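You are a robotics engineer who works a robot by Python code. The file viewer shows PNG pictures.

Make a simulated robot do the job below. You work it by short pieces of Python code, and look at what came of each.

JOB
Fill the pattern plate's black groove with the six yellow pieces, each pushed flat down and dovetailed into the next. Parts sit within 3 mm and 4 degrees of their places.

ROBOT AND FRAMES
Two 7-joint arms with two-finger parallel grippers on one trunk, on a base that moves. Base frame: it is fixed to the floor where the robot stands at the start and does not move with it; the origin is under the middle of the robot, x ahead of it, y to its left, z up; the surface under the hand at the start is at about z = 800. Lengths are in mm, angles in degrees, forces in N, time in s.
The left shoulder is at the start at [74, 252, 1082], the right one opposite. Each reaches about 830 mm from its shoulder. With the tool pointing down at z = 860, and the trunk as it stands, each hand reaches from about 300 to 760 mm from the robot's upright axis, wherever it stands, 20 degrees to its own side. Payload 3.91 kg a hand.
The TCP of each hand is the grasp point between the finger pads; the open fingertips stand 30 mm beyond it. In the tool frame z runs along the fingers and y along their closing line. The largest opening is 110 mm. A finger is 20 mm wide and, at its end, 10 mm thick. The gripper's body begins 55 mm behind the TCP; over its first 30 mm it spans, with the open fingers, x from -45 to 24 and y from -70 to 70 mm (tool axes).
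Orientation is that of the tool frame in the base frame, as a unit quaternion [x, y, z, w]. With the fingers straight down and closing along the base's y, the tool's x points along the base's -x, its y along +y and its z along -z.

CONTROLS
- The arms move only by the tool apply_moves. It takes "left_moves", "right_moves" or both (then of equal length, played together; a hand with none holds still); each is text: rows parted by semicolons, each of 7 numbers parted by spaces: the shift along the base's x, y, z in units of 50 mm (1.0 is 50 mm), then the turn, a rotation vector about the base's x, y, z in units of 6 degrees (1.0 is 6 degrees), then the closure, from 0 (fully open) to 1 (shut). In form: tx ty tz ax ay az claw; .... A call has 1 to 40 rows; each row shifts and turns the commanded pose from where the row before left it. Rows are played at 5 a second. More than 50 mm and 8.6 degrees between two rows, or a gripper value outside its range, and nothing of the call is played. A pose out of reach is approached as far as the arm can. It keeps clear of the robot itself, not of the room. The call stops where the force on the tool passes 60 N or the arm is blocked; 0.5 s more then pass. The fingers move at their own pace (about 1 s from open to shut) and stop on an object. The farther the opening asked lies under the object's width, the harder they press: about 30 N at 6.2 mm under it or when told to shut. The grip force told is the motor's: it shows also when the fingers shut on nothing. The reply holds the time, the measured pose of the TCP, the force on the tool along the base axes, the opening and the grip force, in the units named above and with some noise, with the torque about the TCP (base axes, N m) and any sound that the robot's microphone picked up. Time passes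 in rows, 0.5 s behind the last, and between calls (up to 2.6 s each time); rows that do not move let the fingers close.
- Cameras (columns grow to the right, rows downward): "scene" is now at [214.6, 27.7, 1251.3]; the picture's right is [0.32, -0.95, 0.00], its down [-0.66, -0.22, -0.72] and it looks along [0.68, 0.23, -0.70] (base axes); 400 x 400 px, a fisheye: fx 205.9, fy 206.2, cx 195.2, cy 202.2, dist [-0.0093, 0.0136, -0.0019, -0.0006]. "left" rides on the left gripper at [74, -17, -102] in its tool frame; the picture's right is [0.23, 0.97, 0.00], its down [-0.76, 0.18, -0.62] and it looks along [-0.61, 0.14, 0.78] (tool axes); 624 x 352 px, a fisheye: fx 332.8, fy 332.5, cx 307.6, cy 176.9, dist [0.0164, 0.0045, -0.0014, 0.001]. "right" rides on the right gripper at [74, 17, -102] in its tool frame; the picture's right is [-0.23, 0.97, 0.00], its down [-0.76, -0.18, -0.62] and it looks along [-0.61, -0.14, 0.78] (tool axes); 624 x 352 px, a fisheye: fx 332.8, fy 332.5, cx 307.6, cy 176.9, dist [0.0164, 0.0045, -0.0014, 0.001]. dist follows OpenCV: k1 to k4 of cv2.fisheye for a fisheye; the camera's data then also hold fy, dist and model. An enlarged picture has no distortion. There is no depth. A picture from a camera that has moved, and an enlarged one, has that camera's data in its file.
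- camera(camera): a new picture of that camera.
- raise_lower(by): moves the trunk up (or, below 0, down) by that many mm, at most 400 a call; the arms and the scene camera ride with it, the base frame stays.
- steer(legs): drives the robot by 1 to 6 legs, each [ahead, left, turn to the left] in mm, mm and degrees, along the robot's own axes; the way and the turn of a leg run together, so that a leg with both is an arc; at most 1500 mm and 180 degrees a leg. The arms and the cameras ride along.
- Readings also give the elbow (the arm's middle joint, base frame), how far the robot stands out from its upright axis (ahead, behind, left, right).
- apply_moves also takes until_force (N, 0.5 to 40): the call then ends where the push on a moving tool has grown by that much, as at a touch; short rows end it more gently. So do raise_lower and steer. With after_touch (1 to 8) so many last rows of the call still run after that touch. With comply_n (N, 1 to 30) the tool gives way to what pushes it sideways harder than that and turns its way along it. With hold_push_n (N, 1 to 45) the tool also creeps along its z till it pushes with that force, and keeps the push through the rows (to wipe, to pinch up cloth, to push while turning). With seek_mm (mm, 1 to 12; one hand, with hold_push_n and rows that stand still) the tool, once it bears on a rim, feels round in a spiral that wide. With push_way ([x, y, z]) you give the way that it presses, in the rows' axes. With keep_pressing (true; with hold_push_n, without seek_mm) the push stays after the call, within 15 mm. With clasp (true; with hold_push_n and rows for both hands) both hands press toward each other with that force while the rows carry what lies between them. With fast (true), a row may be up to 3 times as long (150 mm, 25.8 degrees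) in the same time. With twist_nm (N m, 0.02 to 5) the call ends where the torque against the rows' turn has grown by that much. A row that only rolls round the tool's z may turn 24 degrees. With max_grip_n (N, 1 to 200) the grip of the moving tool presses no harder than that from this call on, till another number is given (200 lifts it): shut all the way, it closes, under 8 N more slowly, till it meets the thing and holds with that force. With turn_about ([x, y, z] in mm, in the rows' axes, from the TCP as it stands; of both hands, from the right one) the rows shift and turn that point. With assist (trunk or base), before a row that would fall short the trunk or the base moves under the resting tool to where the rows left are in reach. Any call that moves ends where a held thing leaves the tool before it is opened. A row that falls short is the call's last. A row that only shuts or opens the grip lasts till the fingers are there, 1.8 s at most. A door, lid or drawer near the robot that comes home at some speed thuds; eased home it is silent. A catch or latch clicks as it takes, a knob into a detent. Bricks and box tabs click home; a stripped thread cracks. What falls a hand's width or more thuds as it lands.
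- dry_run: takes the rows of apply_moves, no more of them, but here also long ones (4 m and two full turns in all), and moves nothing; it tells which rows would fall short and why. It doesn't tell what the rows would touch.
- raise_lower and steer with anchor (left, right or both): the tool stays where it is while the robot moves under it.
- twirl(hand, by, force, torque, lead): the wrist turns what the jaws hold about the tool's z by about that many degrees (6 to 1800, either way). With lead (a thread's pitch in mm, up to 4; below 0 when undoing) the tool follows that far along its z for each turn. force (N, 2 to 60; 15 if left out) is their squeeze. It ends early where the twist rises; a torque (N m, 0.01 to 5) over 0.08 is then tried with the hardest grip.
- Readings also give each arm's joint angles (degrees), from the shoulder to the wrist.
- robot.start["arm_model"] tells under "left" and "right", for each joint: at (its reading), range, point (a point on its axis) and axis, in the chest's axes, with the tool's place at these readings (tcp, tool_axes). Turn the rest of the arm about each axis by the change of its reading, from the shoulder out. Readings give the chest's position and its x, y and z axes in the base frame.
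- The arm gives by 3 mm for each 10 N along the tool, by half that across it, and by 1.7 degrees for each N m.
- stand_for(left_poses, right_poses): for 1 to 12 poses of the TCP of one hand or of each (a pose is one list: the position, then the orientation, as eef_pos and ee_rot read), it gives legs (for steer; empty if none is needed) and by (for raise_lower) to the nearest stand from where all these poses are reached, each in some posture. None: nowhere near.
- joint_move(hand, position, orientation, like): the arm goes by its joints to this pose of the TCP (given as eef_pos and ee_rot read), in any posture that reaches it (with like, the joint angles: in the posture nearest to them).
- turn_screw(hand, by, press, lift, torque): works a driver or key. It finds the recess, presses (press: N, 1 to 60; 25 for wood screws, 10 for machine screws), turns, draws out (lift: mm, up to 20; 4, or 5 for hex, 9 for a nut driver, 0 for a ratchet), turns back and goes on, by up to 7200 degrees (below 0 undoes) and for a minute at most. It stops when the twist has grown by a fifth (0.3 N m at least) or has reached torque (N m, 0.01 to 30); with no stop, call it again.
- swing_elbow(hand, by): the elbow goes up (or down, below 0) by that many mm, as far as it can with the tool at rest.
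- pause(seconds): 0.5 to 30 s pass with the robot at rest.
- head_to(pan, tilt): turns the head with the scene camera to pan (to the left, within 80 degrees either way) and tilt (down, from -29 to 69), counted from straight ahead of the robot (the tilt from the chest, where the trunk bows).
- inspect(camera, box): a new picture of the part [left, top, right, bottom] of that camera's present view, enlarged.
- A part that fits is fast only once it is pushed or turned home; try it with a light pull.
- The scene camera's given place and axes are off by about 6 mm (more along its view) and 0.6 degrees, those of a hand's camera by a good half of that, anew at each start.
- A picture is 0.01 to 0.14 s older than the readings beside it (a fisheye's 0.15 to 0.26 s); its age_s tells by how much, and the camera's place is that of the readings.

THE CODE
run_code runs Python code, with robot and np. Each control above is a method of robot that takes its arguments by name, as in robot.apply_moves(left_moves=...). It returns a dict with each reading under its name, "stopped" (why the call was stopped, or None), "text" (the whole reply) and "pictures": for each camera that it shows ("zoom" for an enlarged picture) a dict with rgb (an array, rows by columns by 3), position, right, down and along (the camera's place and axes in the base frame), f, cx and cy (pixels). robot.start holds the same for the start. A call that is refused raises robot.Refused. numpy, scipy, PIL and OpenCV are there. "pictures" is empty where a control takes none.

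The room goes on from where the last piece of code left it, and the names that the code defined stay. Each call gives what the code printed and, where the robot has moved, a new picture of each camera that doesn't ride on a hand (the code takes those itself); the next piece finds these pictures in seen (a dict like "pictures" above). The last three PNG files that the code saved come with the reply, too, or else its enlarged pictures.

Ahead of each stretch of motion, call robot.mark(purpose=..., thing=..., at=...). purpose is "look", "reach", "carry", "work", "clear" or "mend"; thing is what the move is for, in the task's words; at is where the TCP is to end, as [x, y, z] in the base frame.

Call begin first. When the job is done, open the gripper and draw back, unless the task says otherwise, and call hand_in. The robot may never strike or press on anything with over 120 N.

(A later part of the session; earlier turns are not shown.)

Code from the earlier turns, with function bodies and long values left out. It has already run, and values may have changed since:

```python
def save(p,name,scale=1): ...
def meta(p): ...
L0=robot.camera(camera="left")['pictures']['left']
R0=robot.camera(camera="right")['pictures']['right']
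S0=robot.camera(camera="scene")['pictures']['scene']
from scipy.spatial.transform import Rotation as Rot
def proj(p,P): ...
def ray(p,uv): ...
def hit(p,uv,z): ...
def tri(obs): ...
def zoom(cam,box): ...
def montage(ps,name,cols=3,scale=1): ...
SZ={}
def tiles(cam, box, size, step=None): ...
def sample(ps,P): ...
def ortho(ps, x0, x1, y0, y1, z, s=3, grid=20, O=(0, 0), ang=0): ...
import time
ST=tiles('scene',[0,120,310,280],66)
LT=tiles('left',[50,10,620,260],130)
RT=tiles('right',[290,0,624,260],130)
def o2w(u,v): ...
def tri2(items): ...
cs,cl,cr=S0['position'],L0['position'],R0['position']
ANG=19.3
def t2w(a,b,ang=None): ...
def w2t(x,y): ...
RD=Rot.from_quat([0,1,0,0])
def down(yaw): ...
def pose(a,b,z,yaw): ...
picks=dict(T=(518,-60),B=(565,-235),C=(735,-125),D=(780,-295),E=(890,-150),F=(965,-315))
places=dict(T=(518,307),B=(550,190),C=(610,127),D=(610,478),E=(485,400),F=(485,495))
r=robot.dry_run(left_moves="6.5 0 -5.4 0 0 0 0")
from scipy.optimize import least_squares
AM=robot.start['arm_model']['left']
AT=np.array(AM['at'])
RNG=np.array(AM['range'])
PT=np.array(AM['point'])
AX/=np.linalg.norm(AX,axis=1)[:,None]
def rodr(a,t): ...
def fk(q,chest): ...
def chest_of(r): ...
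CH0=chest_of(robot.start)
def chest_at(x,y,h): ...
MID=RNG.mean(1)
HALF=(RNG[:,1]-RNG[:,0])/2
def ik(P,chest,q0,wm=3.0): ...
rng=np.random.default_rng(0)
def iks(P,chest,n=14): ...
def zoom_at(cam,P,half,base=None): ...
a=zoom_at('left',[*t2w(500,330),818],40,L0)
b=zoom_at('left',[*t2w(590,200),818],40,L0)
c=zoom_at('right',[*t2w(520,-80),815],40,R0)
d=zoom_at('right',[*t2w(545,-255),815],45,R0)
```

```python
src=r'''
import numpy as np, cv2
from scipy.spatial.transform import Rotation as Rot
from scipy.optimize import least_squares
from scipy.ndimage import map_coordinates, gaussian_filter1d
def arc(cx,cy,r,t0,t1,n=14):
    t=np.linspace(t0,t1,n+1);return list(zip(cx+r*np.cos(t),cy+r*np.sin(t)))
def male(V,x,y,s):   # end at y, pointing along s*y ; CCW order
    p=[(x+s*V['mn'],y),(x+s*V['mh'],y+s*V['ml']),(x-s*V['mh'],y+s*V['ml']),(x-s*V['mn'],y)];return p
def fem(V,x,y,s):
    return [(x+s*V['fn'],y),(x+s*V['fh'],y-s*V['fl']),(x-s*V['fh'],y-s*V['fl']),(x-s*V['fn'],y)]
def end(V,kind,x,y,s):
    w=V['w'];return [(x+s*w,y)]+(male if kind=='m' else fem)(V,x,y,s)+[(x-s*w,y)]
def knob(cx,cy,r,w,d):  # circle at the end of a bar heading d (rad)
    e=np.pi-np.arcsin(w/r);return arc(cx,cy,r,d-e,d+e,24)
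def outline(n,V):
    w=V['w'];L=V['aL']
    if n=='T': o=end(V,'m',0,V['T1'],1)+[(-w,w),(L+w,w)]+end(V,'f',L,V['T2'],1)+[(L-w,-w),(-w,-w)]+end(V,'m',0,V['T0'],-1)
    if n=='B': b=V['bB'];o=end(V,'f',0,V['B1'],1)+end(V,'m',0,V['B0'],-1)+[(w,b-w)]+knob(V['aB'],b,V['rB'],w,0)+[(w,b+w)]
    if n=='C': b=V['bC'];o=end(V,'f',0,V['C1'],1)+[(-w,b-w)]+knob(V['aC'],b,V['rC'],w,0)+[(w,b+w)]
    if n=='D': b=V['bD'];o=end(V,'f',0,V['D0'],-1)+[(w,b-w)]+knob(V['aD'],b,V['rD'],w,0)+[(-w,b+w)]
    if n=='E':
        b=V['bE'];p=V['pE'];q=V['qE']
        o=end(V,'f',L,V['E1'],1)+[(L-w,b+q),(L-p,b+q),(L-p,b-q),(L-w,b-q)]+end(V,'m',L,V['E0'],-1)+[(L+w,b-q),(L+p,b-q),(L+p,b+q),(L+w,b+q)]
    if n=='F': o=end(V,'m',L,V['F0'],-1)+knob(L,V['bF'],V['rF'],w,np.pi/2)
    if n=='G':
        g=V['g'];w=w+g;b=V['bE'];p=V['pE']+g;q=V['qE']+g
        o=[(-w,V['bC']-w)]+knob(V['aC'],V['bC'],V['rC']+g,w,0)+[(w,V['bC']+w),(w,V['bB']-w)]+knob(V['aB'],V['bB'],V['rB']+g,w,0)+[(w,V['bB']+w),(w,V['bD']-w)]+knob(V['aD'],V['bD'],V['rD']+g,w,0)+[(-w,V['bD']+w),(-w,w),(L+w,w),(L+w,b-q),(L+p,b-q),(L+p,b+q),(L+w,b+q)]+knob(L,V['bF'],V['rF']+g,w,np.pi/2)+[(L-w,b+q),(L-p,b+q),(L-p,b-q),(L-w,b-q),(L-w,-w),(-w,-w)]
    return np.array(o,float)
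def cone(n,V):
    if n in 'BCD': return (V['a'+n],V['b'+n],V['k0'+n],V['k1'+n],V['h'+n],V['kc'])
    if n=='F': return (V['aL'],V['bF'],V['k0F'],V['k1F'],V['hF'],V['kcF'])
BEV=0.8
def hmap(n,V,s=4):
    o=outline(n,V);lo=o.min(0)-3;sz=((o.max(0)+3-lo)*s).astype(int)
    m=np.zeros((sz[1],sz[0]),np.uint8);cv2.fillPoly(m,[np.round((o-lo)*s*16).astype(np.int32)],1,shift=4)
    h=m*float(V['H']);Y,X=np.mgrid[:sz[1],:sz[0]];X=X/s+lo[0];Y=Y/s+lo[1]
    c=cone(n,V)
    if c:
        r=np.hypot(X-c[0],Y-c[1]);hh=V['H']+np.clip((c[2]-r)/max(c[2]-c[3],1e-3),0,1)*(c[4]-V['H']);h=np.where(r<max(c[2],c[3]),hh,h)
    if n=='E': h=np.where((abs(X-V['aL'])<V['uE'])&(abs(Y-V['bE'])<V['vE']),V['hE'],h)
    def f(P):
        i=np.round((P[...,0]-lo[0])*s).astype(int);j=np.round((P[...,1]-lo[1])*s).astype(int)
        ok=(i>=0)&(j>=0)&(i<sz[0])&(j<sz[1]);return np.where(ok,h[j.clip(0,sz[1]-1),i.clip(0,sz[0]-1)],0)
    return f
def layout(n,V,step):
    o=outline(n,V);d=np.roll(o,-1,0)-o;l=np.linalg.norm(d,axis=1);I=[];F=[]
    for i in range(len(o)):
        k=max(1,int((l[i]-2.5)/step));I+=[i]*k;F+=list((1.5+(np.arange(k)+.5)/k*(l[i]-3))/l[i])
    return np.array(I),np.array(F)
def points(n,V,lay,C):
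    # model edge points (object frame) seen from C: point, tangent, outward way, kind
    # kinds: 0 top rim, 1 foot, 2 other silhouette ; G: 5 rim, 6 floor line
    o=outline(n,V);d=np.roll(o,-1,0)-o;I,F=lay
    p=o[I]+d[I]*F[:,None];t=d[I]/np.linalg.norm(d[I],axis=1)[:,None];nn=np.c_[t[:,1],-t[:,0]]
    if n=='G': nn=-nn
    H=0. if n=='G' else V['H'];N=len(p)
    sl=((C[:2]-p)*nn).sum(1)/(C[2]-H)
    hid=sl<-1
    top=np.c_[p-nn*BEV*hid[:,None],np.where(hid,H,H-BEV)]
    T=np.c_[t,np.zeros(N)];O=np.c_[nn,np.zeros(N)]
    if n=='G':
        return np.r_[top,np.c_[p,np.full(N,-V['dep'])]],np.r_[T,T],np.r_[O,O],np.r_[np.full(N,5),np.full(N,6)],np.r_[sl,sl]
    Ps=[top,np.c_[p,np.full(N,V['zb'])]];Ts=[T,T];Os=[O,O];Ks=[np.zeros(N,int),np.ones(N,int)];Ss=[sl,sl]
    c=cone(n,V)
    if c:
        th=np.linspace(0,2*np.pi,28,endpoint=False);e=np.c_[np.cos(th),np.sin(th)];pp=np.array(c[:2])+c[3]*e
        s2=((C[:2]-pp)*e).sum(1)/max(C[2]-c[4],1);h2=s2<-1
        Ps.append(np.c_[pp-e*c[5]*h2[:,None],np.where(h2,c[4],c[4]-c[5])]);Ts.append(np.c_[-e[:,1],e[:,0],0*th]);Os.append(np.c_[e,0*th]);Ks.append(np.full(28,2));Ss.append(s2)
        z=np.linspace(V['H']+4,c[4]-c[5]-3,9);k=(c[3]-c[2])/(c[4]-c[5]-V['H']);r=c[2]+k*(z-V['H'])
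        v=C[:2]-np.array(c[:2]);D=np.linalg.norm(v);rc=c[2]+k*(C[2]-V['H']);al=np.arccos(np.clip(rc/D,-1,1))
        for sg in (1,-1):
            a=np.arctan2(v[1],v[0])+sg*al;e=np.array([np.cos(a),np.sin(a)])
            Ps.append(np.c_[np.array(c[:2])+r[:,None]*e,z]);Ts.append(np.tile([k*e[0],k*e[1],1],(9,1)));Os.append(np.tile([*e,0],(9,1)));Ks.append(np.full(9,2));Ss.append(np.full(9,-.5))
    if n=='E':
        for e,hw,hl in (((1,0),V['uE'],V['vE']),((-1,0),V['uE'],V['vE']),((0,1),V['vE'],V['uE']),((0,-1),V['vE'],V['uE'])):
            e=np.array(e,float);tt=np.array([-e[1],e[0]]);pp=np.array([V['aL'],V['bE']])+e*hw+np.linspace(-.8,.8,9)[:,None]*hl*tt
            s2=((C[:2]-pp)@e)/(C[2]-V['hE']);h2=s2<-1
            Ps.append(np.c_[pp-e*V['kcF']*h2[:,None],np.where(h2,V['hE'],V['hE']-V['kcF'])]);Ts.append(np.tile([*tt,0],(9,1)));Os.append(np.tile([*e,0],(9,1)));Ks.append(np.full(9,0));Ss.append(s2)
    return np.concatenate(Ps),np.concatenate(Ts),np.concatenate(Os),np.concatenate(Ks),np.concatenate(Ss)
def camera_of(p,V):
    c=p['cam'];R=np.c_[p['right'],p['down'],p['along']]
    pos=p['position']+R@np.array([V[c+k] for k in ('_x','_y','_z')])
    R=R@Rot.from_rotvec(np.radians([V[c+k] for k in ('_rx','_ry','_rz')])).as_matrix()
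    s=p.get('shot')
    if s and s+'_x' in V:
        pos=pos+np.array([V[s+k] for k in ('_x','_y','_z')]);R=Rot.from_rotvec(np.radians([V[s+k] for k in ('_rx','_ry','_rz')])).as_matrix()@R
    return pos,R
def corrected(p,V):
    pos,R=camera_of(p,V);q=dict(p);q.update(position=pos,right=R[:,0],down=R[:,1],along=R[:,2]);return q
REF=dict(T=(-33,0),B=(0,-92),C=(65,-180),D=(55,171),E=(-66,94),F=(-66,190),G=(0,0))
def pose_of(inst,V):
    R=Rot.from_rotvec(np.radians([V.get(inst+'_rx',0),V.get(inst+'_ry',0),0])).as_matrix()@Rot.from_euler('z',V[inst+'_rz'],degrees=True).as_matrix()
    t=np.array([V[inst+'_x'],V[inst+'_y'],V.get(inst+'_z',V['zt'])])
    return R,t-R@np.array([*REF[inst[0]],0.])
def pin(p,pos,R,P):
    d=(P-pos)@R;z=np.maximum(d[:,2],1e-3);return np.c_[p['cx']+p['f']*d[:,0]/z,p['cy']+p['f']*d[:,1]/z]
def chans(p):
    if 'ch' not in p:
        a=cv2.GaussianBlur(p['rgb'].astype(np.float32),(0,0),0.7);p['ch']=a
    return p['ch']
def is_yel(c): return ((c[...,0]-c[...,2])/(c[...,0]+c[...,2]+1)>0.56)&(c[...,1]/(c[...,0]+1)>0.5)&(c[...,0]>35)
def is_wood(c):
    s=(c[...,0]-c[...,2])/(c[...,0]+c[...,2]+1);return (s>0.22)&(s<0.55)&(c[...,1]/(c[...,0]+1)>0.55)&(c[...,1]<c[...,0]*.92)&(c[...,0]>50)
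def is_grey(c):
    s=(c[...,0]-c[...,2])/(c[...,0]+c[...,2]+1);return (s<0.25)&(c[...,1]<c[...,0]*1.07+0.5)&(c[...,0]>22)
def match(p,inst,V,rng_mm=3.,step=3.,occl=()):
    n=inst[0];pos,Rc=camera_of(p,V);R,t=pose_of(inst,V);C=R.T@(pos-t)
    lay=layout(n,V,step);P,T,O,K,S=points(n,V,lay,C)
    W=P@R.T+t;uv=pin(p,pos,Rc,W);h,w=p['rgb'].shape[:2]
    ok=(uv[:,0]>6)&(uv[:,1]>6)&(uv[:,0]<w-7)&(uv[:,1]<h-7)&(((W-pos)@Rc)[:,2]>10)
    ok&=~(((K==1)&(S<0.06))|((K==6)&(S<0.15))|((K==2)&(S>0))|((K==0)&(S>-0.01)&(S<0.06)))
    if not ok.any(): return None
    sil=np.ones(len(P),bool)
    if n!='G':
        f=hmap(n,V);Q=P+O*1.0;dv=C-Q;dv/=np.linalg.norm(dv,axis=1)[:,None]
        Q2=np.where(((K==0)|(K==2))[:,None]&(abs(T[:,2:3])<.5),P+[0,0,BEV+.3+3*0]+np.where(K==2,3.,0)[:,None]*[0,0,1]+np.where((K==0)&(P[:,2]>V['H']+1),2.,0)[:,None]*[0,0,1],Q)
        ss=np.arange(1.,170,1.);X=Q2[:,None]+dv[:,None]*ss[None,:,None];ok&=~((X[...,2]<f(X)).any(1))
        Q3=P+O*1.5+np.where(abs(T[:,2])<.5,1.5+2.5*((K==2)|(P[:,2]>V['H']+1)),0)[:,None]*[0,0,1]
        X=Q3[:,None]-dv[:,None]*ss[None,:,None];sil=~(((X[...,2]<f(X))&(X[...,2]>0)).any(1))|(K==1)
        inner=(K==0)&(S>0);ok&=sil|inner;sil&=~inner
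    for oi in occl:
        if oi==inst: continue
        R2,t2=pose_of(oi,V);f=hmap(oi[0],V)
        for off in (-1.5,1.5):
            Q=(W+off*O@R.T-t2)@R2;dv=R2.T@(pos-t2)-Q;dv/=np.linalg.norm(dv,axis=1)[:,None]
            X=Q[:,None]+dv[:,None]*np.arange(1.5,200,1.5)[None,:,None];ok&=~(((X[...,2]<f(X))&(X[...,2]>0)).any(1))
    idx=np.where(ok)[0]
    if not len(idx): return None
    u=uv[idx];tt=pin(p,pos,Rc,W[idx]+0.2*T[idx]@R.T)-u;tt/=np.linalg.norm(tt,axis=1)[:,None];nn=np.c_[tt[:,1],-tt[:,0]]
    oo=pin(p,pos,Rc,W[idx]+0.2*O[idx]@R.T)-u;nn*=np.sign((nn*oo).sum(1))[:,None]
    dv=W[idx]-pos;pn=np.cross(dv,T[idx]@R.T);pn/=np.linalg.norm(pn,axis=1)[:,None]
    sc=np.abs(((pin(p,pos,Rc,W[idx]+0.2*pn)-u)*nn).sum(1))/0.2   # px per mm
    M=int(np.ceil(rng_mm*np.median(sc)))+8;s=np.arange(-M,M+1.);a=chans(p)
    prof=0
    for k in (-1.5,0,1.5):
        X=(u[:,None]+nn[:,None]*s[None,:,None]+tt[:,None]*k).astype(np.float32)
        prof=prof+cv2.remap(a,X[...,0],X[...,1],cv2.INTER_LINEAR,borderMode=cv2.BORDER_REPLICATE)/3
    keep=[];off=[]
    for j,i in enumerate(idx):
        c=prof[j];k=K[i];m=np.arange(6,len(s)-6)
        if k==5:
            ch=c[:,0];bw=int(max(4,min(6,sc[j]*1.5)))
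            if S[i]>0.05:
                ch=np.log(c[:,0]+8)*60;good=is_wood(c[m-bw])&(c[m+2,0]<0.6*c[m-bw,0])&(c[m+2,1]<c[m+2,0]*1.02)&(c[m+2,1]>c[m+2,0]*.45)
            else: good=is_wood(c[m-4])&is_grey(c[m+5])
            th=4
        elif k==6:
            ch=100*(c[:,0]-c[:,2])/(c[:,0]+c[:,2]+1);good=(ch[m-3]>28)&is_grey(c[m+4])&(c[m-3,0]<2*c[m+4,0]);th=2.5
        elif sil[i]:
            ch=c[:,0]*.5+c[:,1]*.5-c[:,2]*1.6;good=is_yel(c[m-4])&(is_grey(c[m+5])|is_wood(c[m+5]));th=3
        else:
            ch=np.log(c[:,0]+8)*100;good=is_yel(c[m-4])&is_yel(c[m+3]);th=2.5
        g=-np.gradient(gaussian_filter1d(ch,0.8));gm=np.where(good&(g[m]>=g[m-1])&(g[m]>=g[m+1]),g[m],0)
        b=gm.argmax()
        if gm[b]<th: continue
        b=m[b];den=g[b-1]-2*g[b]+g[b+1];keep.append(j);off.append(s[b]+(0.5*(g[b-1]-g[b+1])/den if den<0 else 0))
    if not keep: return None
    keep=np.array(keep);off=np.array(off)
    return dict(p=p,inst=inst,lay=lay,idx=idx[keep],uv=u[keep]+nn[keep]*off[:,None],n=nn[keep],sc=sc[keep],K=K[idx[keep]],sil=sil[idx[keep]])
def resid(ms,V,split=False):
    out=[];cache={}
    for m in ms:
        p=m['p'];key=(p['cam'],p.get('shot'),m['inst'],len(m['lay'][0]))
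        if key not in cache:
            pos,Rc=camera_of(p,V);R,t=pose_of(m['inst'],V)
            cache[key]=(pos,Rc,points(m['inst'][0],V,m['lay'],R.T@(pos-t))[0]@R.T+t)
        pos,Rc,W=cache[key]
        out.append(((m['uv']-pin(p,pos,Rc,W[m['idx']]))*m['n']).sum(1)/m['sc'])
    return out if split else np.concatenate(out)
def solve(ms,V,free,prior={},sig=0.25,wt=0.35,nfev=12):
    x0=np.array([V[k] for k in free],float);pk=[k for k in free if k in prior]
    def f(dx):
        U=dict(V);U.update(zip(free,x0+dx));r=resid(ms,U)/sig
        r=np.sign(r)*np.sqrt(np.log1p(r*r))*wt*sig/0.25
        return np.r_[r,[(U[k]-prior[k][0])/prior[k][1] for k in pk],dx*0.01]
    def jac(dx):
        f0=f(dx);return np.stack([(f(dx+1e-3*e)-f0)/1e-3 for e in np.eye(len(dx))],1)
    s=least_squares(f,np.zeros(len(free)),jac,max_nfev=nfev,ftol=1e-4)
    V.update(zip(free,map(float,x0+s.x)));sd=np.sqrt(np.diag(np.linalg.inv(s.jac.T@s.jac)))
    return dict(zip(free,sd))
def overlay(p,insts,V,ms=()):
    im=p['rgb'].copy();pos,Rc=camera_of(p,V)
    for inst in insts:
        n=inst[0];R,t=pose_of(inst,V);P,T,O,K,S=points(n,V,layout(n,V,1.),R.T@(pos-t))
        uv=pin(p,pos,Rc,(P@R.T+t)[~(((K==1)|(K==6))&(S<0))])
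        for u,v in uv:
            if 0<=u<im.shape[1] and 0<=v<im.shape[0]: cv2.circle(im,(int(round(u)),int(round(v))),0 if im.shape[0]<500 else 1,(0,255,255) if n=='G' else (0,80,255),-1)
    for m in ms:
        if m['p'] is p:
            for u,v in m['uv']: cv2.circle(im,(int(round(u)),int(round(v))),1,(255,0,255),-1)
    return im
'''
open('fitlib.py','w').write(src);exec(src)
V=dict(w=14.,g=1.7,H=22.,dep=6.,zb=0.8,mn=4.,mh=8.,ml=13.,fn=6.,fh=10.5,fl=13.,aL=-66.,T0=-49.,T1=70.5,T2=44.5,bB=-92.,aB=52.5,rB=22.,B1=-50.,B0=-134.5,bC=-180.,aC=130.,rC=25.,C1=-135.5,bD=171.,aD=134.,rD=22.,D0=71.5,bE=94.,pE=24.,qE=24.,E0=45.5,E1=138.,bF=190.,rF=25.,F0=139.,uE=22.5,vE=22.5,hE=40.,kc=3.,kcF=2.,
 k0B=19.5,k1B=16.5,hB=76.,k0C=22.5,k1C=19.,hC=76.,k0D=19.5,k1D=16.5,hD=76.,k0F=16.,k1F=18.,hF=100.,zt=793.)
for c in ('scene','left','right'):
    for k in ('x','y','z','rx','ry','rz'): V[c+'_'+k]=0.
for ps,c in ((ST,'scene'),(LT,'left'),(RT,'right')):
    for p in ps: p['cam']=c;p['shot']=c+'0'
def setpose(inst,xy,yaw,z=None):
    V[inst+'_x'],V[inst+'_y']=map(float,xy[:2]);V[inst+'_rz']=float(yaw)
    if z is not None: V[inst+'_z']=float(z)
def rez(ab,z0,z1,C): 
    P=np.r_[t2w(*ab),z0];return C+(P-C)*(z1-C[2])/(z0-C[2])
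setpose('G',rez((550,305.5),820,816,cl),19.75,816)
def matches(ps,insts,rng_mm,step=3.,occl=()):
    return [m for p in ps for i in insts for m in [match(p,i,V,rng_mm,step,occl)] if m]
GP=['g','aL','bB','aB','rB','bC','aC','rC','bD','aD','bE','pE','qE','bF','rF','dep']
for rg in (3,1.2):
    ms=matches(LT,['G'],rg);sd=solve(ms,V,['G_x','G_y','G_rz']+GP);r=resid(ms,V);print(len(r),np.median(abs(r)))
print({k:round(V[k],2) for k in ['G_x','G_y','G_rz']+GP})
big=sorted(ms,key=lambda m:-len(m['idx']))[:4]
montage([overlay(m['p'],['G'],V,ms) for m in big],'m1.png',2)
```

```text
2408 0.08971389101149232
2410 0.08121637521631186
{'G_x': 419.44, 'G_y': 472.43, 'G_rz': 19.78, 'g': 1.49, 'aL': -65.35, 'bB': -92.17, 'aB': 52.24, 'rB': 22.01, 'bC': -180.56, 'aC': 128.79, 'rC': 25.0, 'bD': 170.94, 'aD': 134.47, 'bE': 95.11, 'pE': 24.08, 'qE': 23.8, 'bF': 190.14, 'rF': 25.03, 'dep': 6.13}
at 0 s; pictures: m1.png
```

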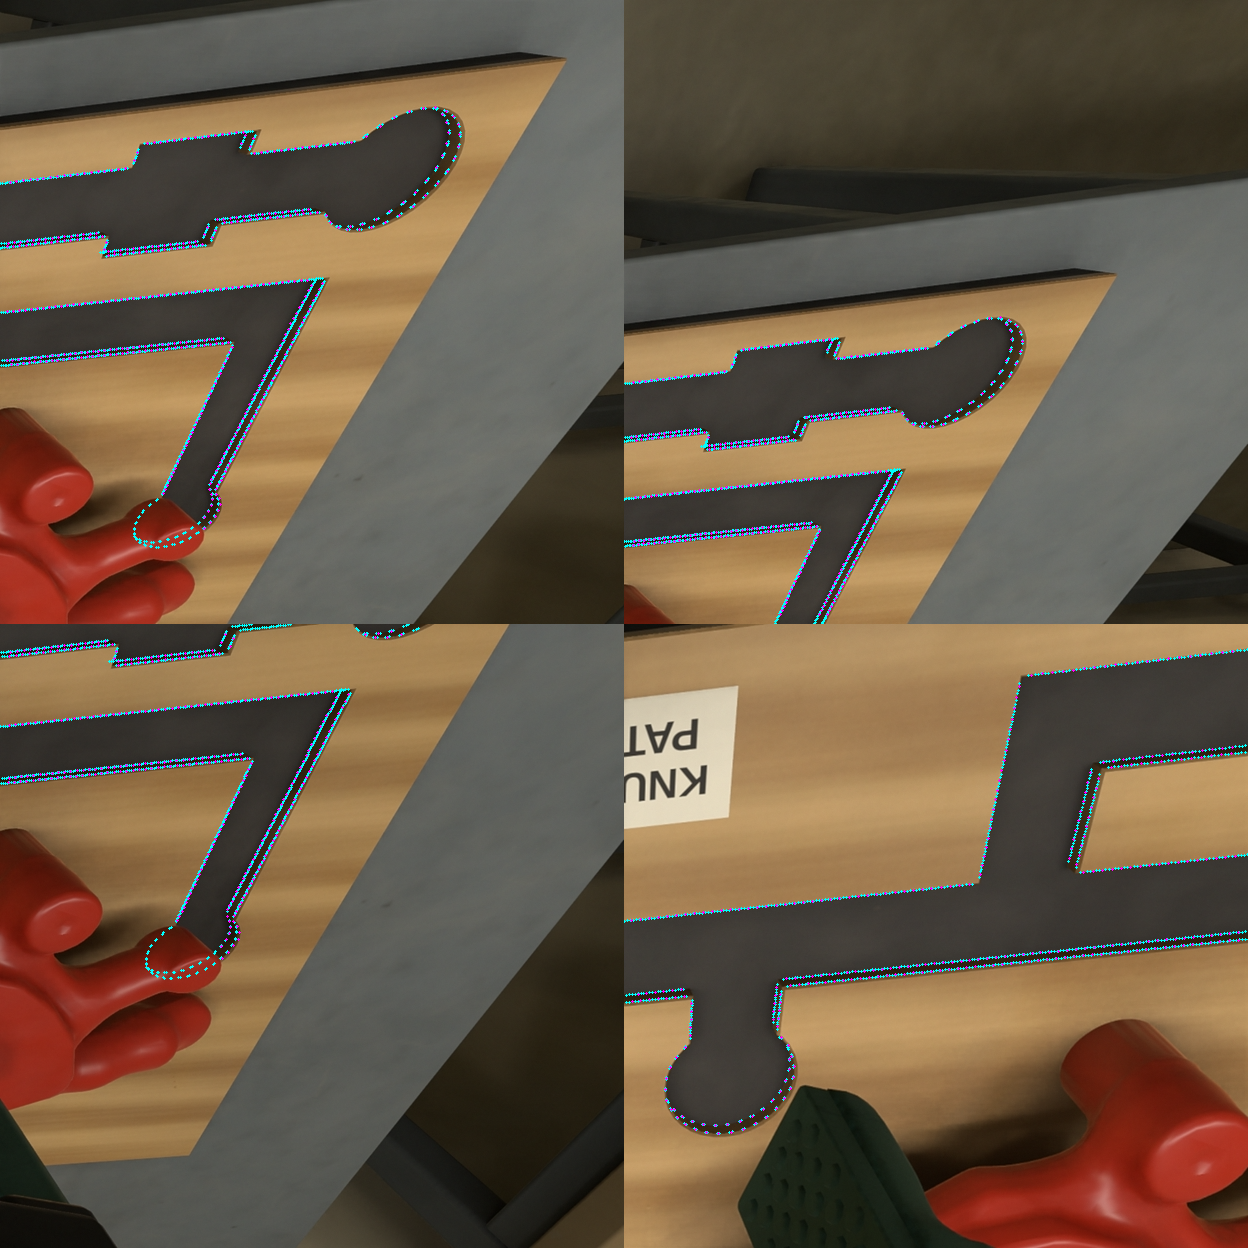

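```python
CK=('_x','_y','_z','_rx','_ry','_rz')
def camkeys(c): return [c+k for k in CK]
PRI={}
for c,(st,sr) in dict(scene=(5,.5),left=(2.5,.3),right=(2.5,.3)).items():
    for k in CK: PRI[c+k]=(0,sr if 'r' in k else st)
PRI['scene_z']=(0,8)
def G2W(a,b,z=-0.8):
    R,t=pose_of('G',V);return R@np.array([a,b,z])+t
wg=15.5
def o820(u,v): return np.r_[t2w(880-v/2.5,600-u/2.5),820]
def initcam(c,base,pairs):
    base=dict(base,cam=c)
    Rb=np.c_[base['right'],base['down'],base['along']]
    def f(x):
        U=dict(V);U.update(zip(camkeys(c),x));pos,R=camera_of(base,U);o=[]
        for Wp,Q in pairs:
            d=(Wp-pos)@R;e=(Q-base['position'])@Rb;o+=list(600*(d/np.linalg.norm(d)-e/np.linalg.norm(e)))
        return np.r_[o,[x[i]/PRI[k][1]*.3 for i,k in enumerate(camkeys(c))]]
    s=least_squares(f,np.zeros(6));V.update(zip(camkeys(c),s.x));print(c,s.x,abs(s.fun).max())
initcam('scene',S0,[(G2W(-wg,V['bC']-wg),o820(1206,868)),(G2W(-wg,V['bD']+wg),o820(229,879)),(G2W(V['aL']-wg,-wg),o820(747,1039)),(G2W(V['aC']-21.5,V['bC']-wg),o820(1202,558)),(G2W(wg,V['bB']-wg),o820(981,790))])
initcam('right',R0,[(G2W(-wg,V['bC']-wg),o2w(532,858)),(G2W(V['aC']-21.5,V['bC']-wg),o2w(467,676)),(G2W(wg,V['bB']-wg),o2w(386,858))])
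def o824(u,v): return np.r_[t2w(1050-v/2.2,50-u/2.2),824]
def reproj(base,c,Q,z):
    uv=proj(base,Q);return hit(corrected(dict(base,cam=c),V),uv,z)
for rg in (3,1.2):
    ms=matches(LT+ST+RT,['G'],rg,5.);sd=solve(ms,V,['G_x','G_y','G_z','G_rz']+GP+camkeys('scene')+camkeys('left')+camkeys('right'),PRI);r=resid(ms,V);print(len(r),np.median(abs(r)))
def show(keys,sd=None): print(', '.join('%s=%.2f'%(k,V[k])+('(%.2f)'%sd[k] if sd and k in sd else '') for k in keys))
show(sd,sd)
V['zt']=V['G_z']-24
for n,uv,yw in [('T',(236,1186),182),('B',(695,1070),165.5),('C',(395,690),188.5),('D',(750,640),0.5),('E',(456,322),100),('F',(796,190),155)]:
    setpose(n,reproj(S0,'scene',o824(*uv),V['zt']+22),yw+ANG)
for n in SZ: SZ[n]['cam']='scene';SZ[n]['shot']='scene0'
montage([overlay(SZ[n],[n],V) for n in 'TBCDEF'],'m1.png',3,1.2)
```

```text
scene [-0.19  3.77 13.89  0.27  0.44  0.05] 0.5209261247036844
right [ 0.78 -0.63  1.93  0.21  0.05 -0.24] 0.26131836074620995
3253 0.10359622780553332
3271 0.09727332265410724
G_x=420.02(2.42), G_y=472.91(4.99), G_z=817.54(5.37), G_rz=19.22(0.17), g=1.51(0.19), aL=-65.40(0.79), bB=-92.59(1.14), aB=52.15(0.64), rB=22.02(0.12), bC=-181.17(2.20), aC=128.45(1.54), rC=24.93(0.16), bD=171.46(2.10), aD=134.58(1.54), bE=95.72(1.20), pE=24.14(0.15), qE=23.98(0.25), bF=191.42(2.37), rF=25.12(0.17), dep=6.50(0.10), scene_x=-0.02(1.85), scene_y=3.36(2.00), scene_z=10.57(2.16), scene_rx=0.16(0.08), scene_ry=0.58(0.14), scene_rz=0.48(0.13), left_x=0.46(2.29), left_y=3.29(1.80), left_z=-1.99(1.83), left_rx=0.44(0.09), left_ry=-0.23(0.13), left_rz=0.44(0.14), right_x=0.47(2.16), right_y=-1.91(1.96), right_z=3.42(1.86), right_rx=0.58(0.12), right_ry=-0.00(0.14), right_rz=0.22(0.15)
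at 0 s; pictures: m1.png
```

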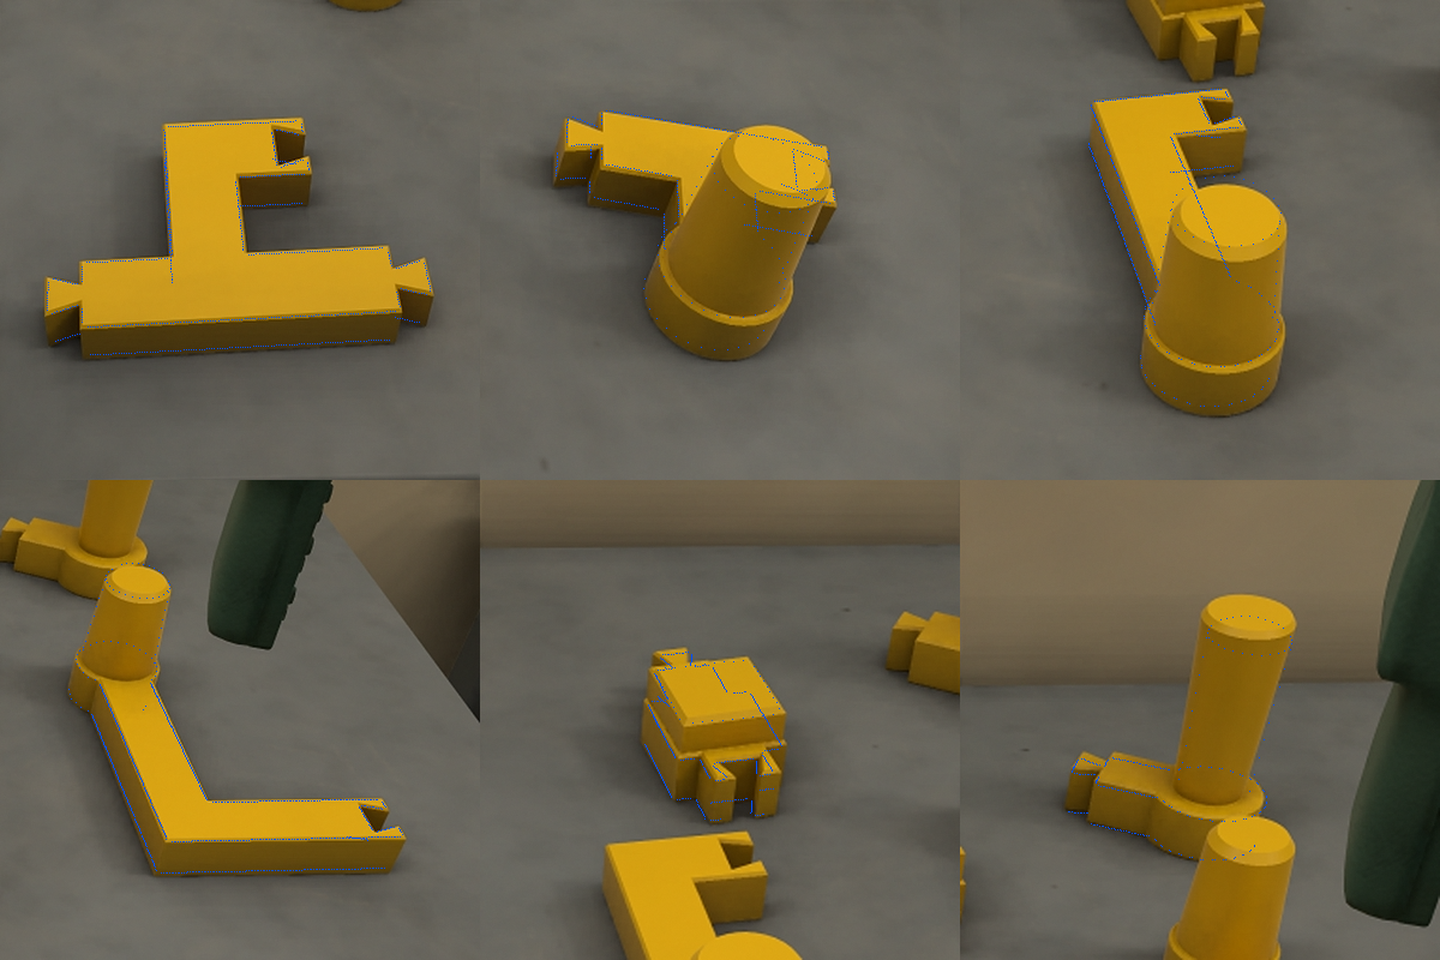

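```python
V['zt']-=2;V['H']=24;V['hF']=111;V['hB']=V['hC']=V['hD']=79;V['hE']=42
PP=['zt','H','w','mn','mh','ml','fn','fh','fl','T0','T1','T2','B0','B1','C1','D0','E0','E1','F0','uE','vE','hE','rD']+[k+n for n in 'BCDF' for k in ('k0','k1','h')]
POS=[n+k for n in 'TBCDEF' for k in ('_x','_y','_rz')]
for k in PP+GP:
    if k!='zt': PRI[k]=(V[k],3.)
P0=LT+ST+RT
t=time.time()
ms=matches(P0,'TBCDEF',4,4.,'TBCDEF');sd=solve(ms,V,POS+['zt','H','hF','hB','hC','hD','hE'],PRI,sig=1.);r=resid(ms,V);print(len(r),np.median(abs(r)),time.time()-t)
for rg in (2,1.):
    ms=matches(P0,'TBCDEF',rg,4.,'TBCDEF')+matches(P0,'G',1.,6.)
    sd=solve(ms,V,POS+PP+['G_x','G_y','G_z','G_rz']+GP+camkeys('scene')+camkeys('left')+camkeys('right'),PRI,nfev=8);r=resid(ms,V);print(len(r),np.median(abs(r)),time.time()-t)
show(sd,sd)
montage([overlay(SZ[n],[n],V) for n in 'TBCDEF'],'m1.png',3,1.2)
```

```text
2610 0.4519308024601957 3.1868624687194824
5439 0.10313774752113948 9.275834083557129
5383 0.09837629303210038 14.559849500656128
T_x=507.36(1.92), T_y=110.96(1.76), T_rz=201.17(0.17), B_x=620.39(2.44), B_y=-69.38(2.27), B_rz=185.63(0.20), C_x=740.49(3.44), C_y=111.61(2.10), C_rz=207.18(0.20), D_x=814.72(3.21), D_y=-30.69(2.61), D_rz=19.06(0.17), E_x=911.40(3.81), E_y=140.30(2.47), E_rz=121.61(0.33), F_x=1016.17(4.02), F_y=15.20(2.62), F_rz=170.87(0.67), zt=796.88(2.84), H=23.22(0.14), w=14.73(0.08), mn=4.58(0.32), mh=8.58(0.30), ml=13.08(0.25), fn=5.43(0.42), fh=9.35(0.43), fl=12.77(0.35), T0=-49.87(0.37), T1=70.05(0.46), T2=44.75(0.37), B0=-135.28(0.76), B1=-50.87(0.43), C1=-136.32(0.80), D0=71.23(0.65), E0=44.69(0.93), E1=140.32(0.92), F0=141.44(0.87), uE=22.77(0.45), vE=23.89(0.43), hE=39.60(0.47), rD=22.73(0.17), k0B=19.89(0.64), k1B=16.68(0.28), hB=84.32(0.57), k0C=23.19(0.32), k1C=19.69(0.31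), hC=74.35(0.55), k0D=20.09(0.40), k1D=16.33(0.53), hD=74.54(0.62), k0F=15.92(0.34), k1F=19.54(0.31), hF=108.45(0.63), G_x=421.94(2.08), G_y=471.96(2.63), G_z=819.26(2.76), G_rz=19.02(0.16), g=0.76(0.04), aL=-65.33(0.34), bB=-92.57(0.49), aB=52.15(0.29), rB=22.75(0.14), bC=-181.04(0.94), aC=128.31(0.69), rC=25.76(0.16), bD=171.11(0.90), aD=134.40(0.74), bE=95.62(0.54), pE=24.86(0.16), qE=24.71(0.24), bF=191.13(1.00), rF=25.83(0.17), dep=6.53(0.08), scene_x=0.26(1.72), scene_y=1.60(1.72), scene_z=10.48(1.78), scene_rx=0.11(0.05), scene_ry=0.69(0.11), scene_rz=0.62(0.11), left_x=0.65(1.80), left_y=5.17(1.70), left_z=-3.08(1.75), left_rx=0.44(0.06), left_ry=-0.46(0.10), left_rz=0.56(0.13), right_x=0.66(1.79), right_y=-1.76(1.73), right_z=2.95(1.74), right_rx=0.53(0.06), right_ry=-0.12(0.11), right_rz=0.41(0.13)
at 0 s; pictures: m1.png
```

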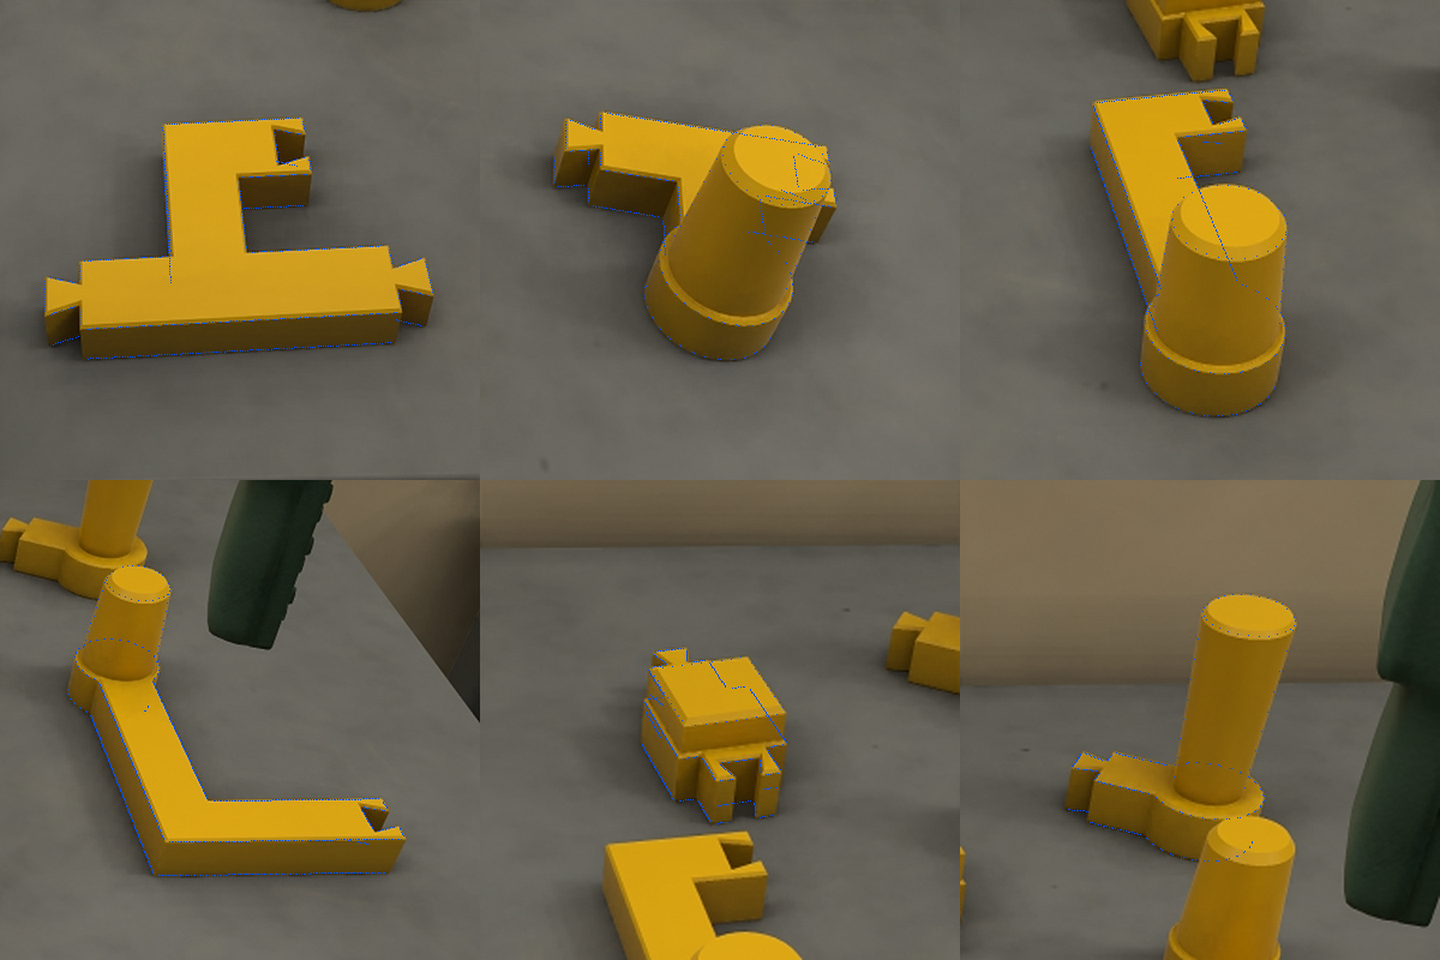

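```python
S0c=corrected(dict(S0,cam='scene'),V);L0c=corrected(dict(L0,cam='left'),V)
def W2G(P):
    R,t=pose_of('G',V);return (np.asarray(P)-t)@R
for n,a,b in [('lugD',(288,440),(200,403)),('lug2',(508,553),(412,508)),('ring',(1136,284),(1090,260)),('print',(590,243),(470,170)),('lug3',(300,288),(225,258))]:
    X,e=tri([(L0c,proj(L0,o820(*a))),(S0c,proj(S0,o820(*b)))]);print(n,W2G(X),np.round(e,1))
ANG=19.0
for n in 'TBCDEFG': print(n,w2t(V[n+'_x'],V[n+'_y']),V[n+'_rz']-ANG)
# table edge
for uv in [(1240,820),(900,940),(300,1150)]:
    print(w2t(*hit(S0c,proj(S0,o2w(*uv)),V['zt'])[:2]))
def wp(x,y,z,yaw): return [float(x),float(y),float(z),*map(float,down(yaw).as_quat())]
PK={n:wp(V[n+'_x'],V[n+'_y'],V['zt']+(38 if n!='F' else 80),0) for n in 'TBCDEF'}
PL={n:wp(*G2W(*REF[n])[:2],V['G_z']+(32 if n!='F' else 75),0) for n in 'TBCDEF'}
for s in ['TB','TBC','TBCD','TBCDE','CDE','CDEF','DEF','EF','F']:
    r=robot.stand_for(left_poses=[PK[n] for n in s]+[PL[n] for n in s]);print(s,r['legs'],r['by'])
a=zoom('scene',[0,250,150,400]);b=zoom('scene',[220,240,370,390]);montage([a,b],'m1.png',2,1.5)
```

```text
lugD [111.35 131.25  50.41] [0.2 0.2]
lug2 [62.4  46.11 61.27] [0.4 0.4]
ring [ 188.02 -166.58   27.18] [0.2 0.2]
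print [142.1    0.82  85.15] [0.2 0.2]
lug3 [176.78 136.93  38.89] [0.1 0.1]
T [515.85 -60.26] 182.17471115899707
B [ 564.   -267.58] 166.6339581724994
C [ 736.48 -135.55] 188.18098634202545
D [ 760.34 -294.26] 0.06259684995010417
E [ 907.42 -164.07] 102.61163113922456
F [ 965.76 -316.46] 151.87262582326048
G [552.61 308.88] 0.02166027395473691
[ 418.82 -331.77]
[420.78 -93.93]
[425.34 324.99]
TB [[150.0, 0.0, 0.0]] 0.0
TBC [[150.0, -75.0, 0.0]] 0.0
TBCD [[75.0, 0.0, 0.0], [0.0, 0.0, -30.0]] 0.0
TBCDE [[75.0, 150.0, 0.0], [0.0, 0.0, -60.0]] -300.0
CDE [[300.0, -75.0, 0.0], [0.0, 0.0, -15.0]] 100.0
CDEF [[300.0, -75.0, 0.0], [0.0, 0.0, -30.0]] 100.0
DEF [[300.0, -75.0, 0.0], [0.0, 0.0, -15.0]] 0.0
EF [[300.0, -75.0, 0.0], [0.0, 0.0, -15.0]] 0.0
F [[300.0, -75.0, 0.0], [0.0, 0.0, -30.0]] 0.0
at 0 s; pictures: scene, m1.png
```

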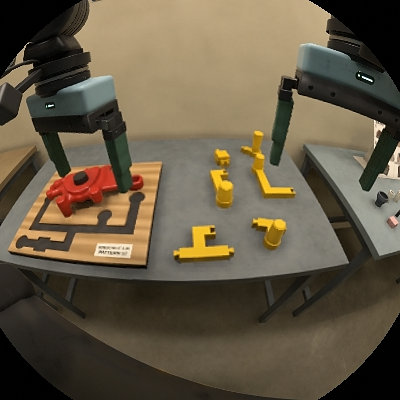

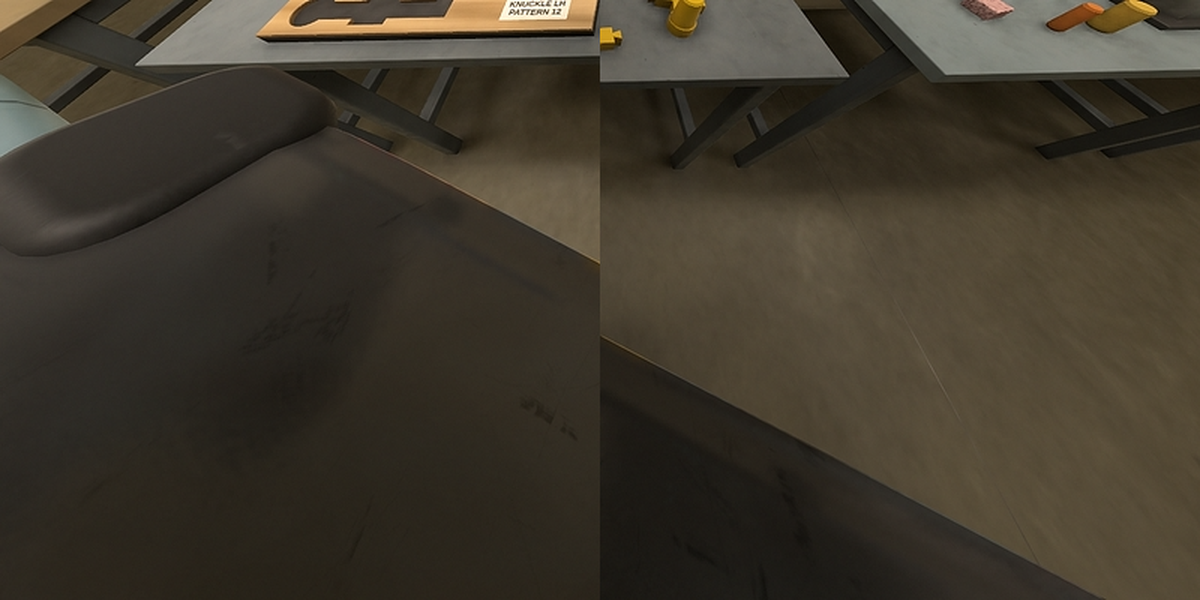

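```python
for uv in [(239,281),(254,281),(114,287),(97,287)]: print('foot',hit(S0c,uv,0))
P=wp(V['T_x'],V['T_y'],925,V['T_rz'])
q1,e=ik(P,CH0,np.array([110,30,-85,99,80,-90,-90.]));print(q1,e,fk(q1,CH0)[2][3])
for s in np.linspace(0,1,9):
    p,R,pts=fk(AT+(q1-AT)*s,CH0);print(p.round(),R[:,2],pts[3].round())
print(robot.start['text'])
```

```text
foot [827.35 -76.88   0.  ]
foot [ 851.75 -175.84    0.  ]
foot [512.23 686.17   0.  ]
foot [458.87 800.41   0.  ]
[128.3   29.52 -93.76 100.02  96.22 -88.75 -88.6 ] 0.020073569739729034 [ 375.46  390.   1118.38]
[ 368.  226. 1116.] [ 0. -0. -1.] [ 182.  473. 1308.]
[ 385.  323. 1124.] [ 0.1  -0.12 -0.99] [ 120.  527. 1265.]
[ 389.  392. 1097.] [ 0.17 -0.26 -0.95] [  86.  565. 1197.]
[ 403.  416. 1045.] [ 0.18 -0.41 -0.89] [  90.  584. 1120.]
[432. 387. 991.] [ 0.12 -0.53 -0.84] [ 130.  580. 1054.]
[464. 318. 954.] [ 0.02 -0.57 -0.82] [ 197.  556. 1017.]
[487. 231. 936.] [-0.09 -0.5  -0.86] [ 272.  513. 1017.]
[497. 155. 927.] [-0.11 -0.3  -0.95] [ 336.  456. 1054.]
[507. 111. 925.] [ 0. -0. -1.] [ 375.  390. 1118.]
clock: 0.0
left_eef_pos: [368.2, 226.3, 1115.8]
left_ee_rot: [-0.001, 1.0, 0.001, 0.001]
left_force: [1.2, 0.1, 0.6]
left_moment: [0.03, -0.01, -0.01]
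left_finger_gap: 110.0
left_finger_force: 0.0
left_joint angles: [9.6, 134.6, 51.7, 120.3, 135.6, -85.6, 57.0]
left_elbow: [184.5, 472.2, 1307.8]
right_eef_pos: [427.2, -59.9, 1155.0]
right_ee_rot: [0.002, 1.0, 0.0, 0.0]
right_force: [-0.2, 0.2, 0.0]
right_moment: [-0.02, -0.02, 0.03]
right_finger_gap: 109.6
right_finger_force: 0.1
right_joint angles: [140.9, 18.0, -68.1, 93.8, -67.1, 115.2, -95.1]
right_elbow: [375.3, -327.7, 1205.8]
trunk travel left (down, up): [-346.0, 168.0]
robot x, y, heading: [1.6, 2.1, -0.1]
stands out: [478.0, 307.0, 549.0, 399.0]
chest position: [56.2, 0.0, 1092.1]
chest axes: [[0.8572, 0.0, -0.515], [0.0, 1.0, 0.0], [0.515, 0.0, 0.8572]]
head pan, tilt: [18.8, 44.2]
at 0 s; pictures: none, as the robot has not moved
```

```python
LAST=robot.start
def rep(r,full=False):
    global LAST;LAST=r
    if full: print(r['text']);return
    R=Rot.from_quat(r['left_ee_rot'])*RD.inv()
    print('t',r['clock'],'pos',r['left_eef_pos'],'rpy',R.as_euler('xyz',degrees=True),'F',r['left_force'],'M',r['left_moment'],'gap',r['left_finger_gap'],r['left_finger_force'],'q',r['left_joint angles'],'stopped',r['stopped'])
    for l in r['text'].split('\n'):
        if not l.startswith(('clock','left_eef','left_ee','left_force:','left_moment:','left_finger','left_joint','left_elbow','right_','trunk tr','robot x','stands','chest','head','at ')): print('   >',l)
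robot.mark(purpose="reach",thing="yellow T piece",at=[V['T_x'],V['T_y'],836])
r=robot.joint_move(hand='left',position=P[:3],orientation=P[3:],like=[115,30,-90,99,85,-90,-90]);rep(r,True)
def shot(name,insts,cam='left',size=150,extra=(),mx=8):
    base=robot.camera(camera=cam)['pictures'][cam];base['cam']=cam;base['shot']=name
    bc=corrected(base,V);H,W=base['rgb'].shape[:2];pts=[np.array(extra).reshape(-1,3)]
    for i in insts:
        R,t=pose_of(i,V);pts.append(points(i[0],V,layout(i[0],V,5.),R.T@(bc['position']-t))[0]@R.T+t)
    uv=proj(bc,np.concatenate(pts));uv=uv[(uv[:,0]>3)&(uv[:,0]<W-3)&(uv[:,1]>3)&(uv[:,1]<(H-3 if cam=='scene' else 180+uv[:,0]*0.15))]
    out=[]
    while len(uv) and len(out)<mx:
        best=None;h=size/2
        for cx in np.linspace(h,W-h,30):
            for cy in np.linspace(h,H-h,20):
                d=np.abs(uv-[cx,cy]);ins=((d[:,0]<h*.8)|((cx in(h,W-h))&(d[:,0]<h)))&((d[:,1]<h*.8)|((cy==h)&(uv[:,1]<cy)))
                sc=ins.sum()-(d[ins].max()/1000 if ins.any() else 0)
                if best is None or sc>best[0]: best=(sc,cx,cy,ins)
        if best[0]<2: break
        p=zoom(cam,[best[1]-h,best[2]-h,best[1]+h,best[2]+h]);p['cam']=cam;p['shot']=name;out.append(p);uv=uv[~best[3]]
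    SHOTS[name]=dict(base=base,tiles=out,r=LAST);return out
SHOTS={}
s=shot('L1','TB');print(len(s),[p['f'] for p in s])
save(SHOTS['L1']['base'],'b.png',2);montage([overlay(p,'TB',V) for p in s[:4]],'m1.png',2)
```

```text
clock: 6.9
left_eef_pos: [507.0, 111.7, 924.5]
left_ee_rot: [0.983, 0.184, -0.002, 0.0]
left_force: [-0.7, -0.3, -1.3]
left_moment: [0.03, -0.01, 0.0]
left_finger_gap: 110.0
left_finger_force: 0.1
left_joint angles: [118.7, 29.2, -82.0, 100.0, 89.5, -97.3, -88.1]
left_elbow: [379.3, 386.9, 1076.6]
right_eef_pos: [427.2, -60.0, 1154.7]
right_ee_rot: [0.002, 1.0, 0.001, 0.0]
right_force: [-0.8, 0.2, 0.1]
right_moment: [0.02, 0.02, -0.01]
right_finger_gap: 109.6
right_finger_force: 0.0
right_joint angles: [140.5, 18.0, -68.2, 94.1, -67.2, 115.0, -95.1]
right_elbow: [377.0, -328.7, 1202.3]
trunk travel left (down, up): [-346.0, 168.0]
robot x, y, heading: [1.6, 2.1, -0.1]
stands out: [596.0, 307.0, 455.0, 400.0]
chest position: [56.0, 0.4, 1094.1]
chest axes: [[0.8584, 0.0, -0.513], [0.0, 1.0, 0.0001], [0.513, -0.0001, 0.8584]]
head pan, tilt: [18.8, 44.2]
6 [673.7, 1188.7, 1194.8, 734.3, 1227.3, 667.3]
at 7 s; pictures: scene, b.png, m1.png
```

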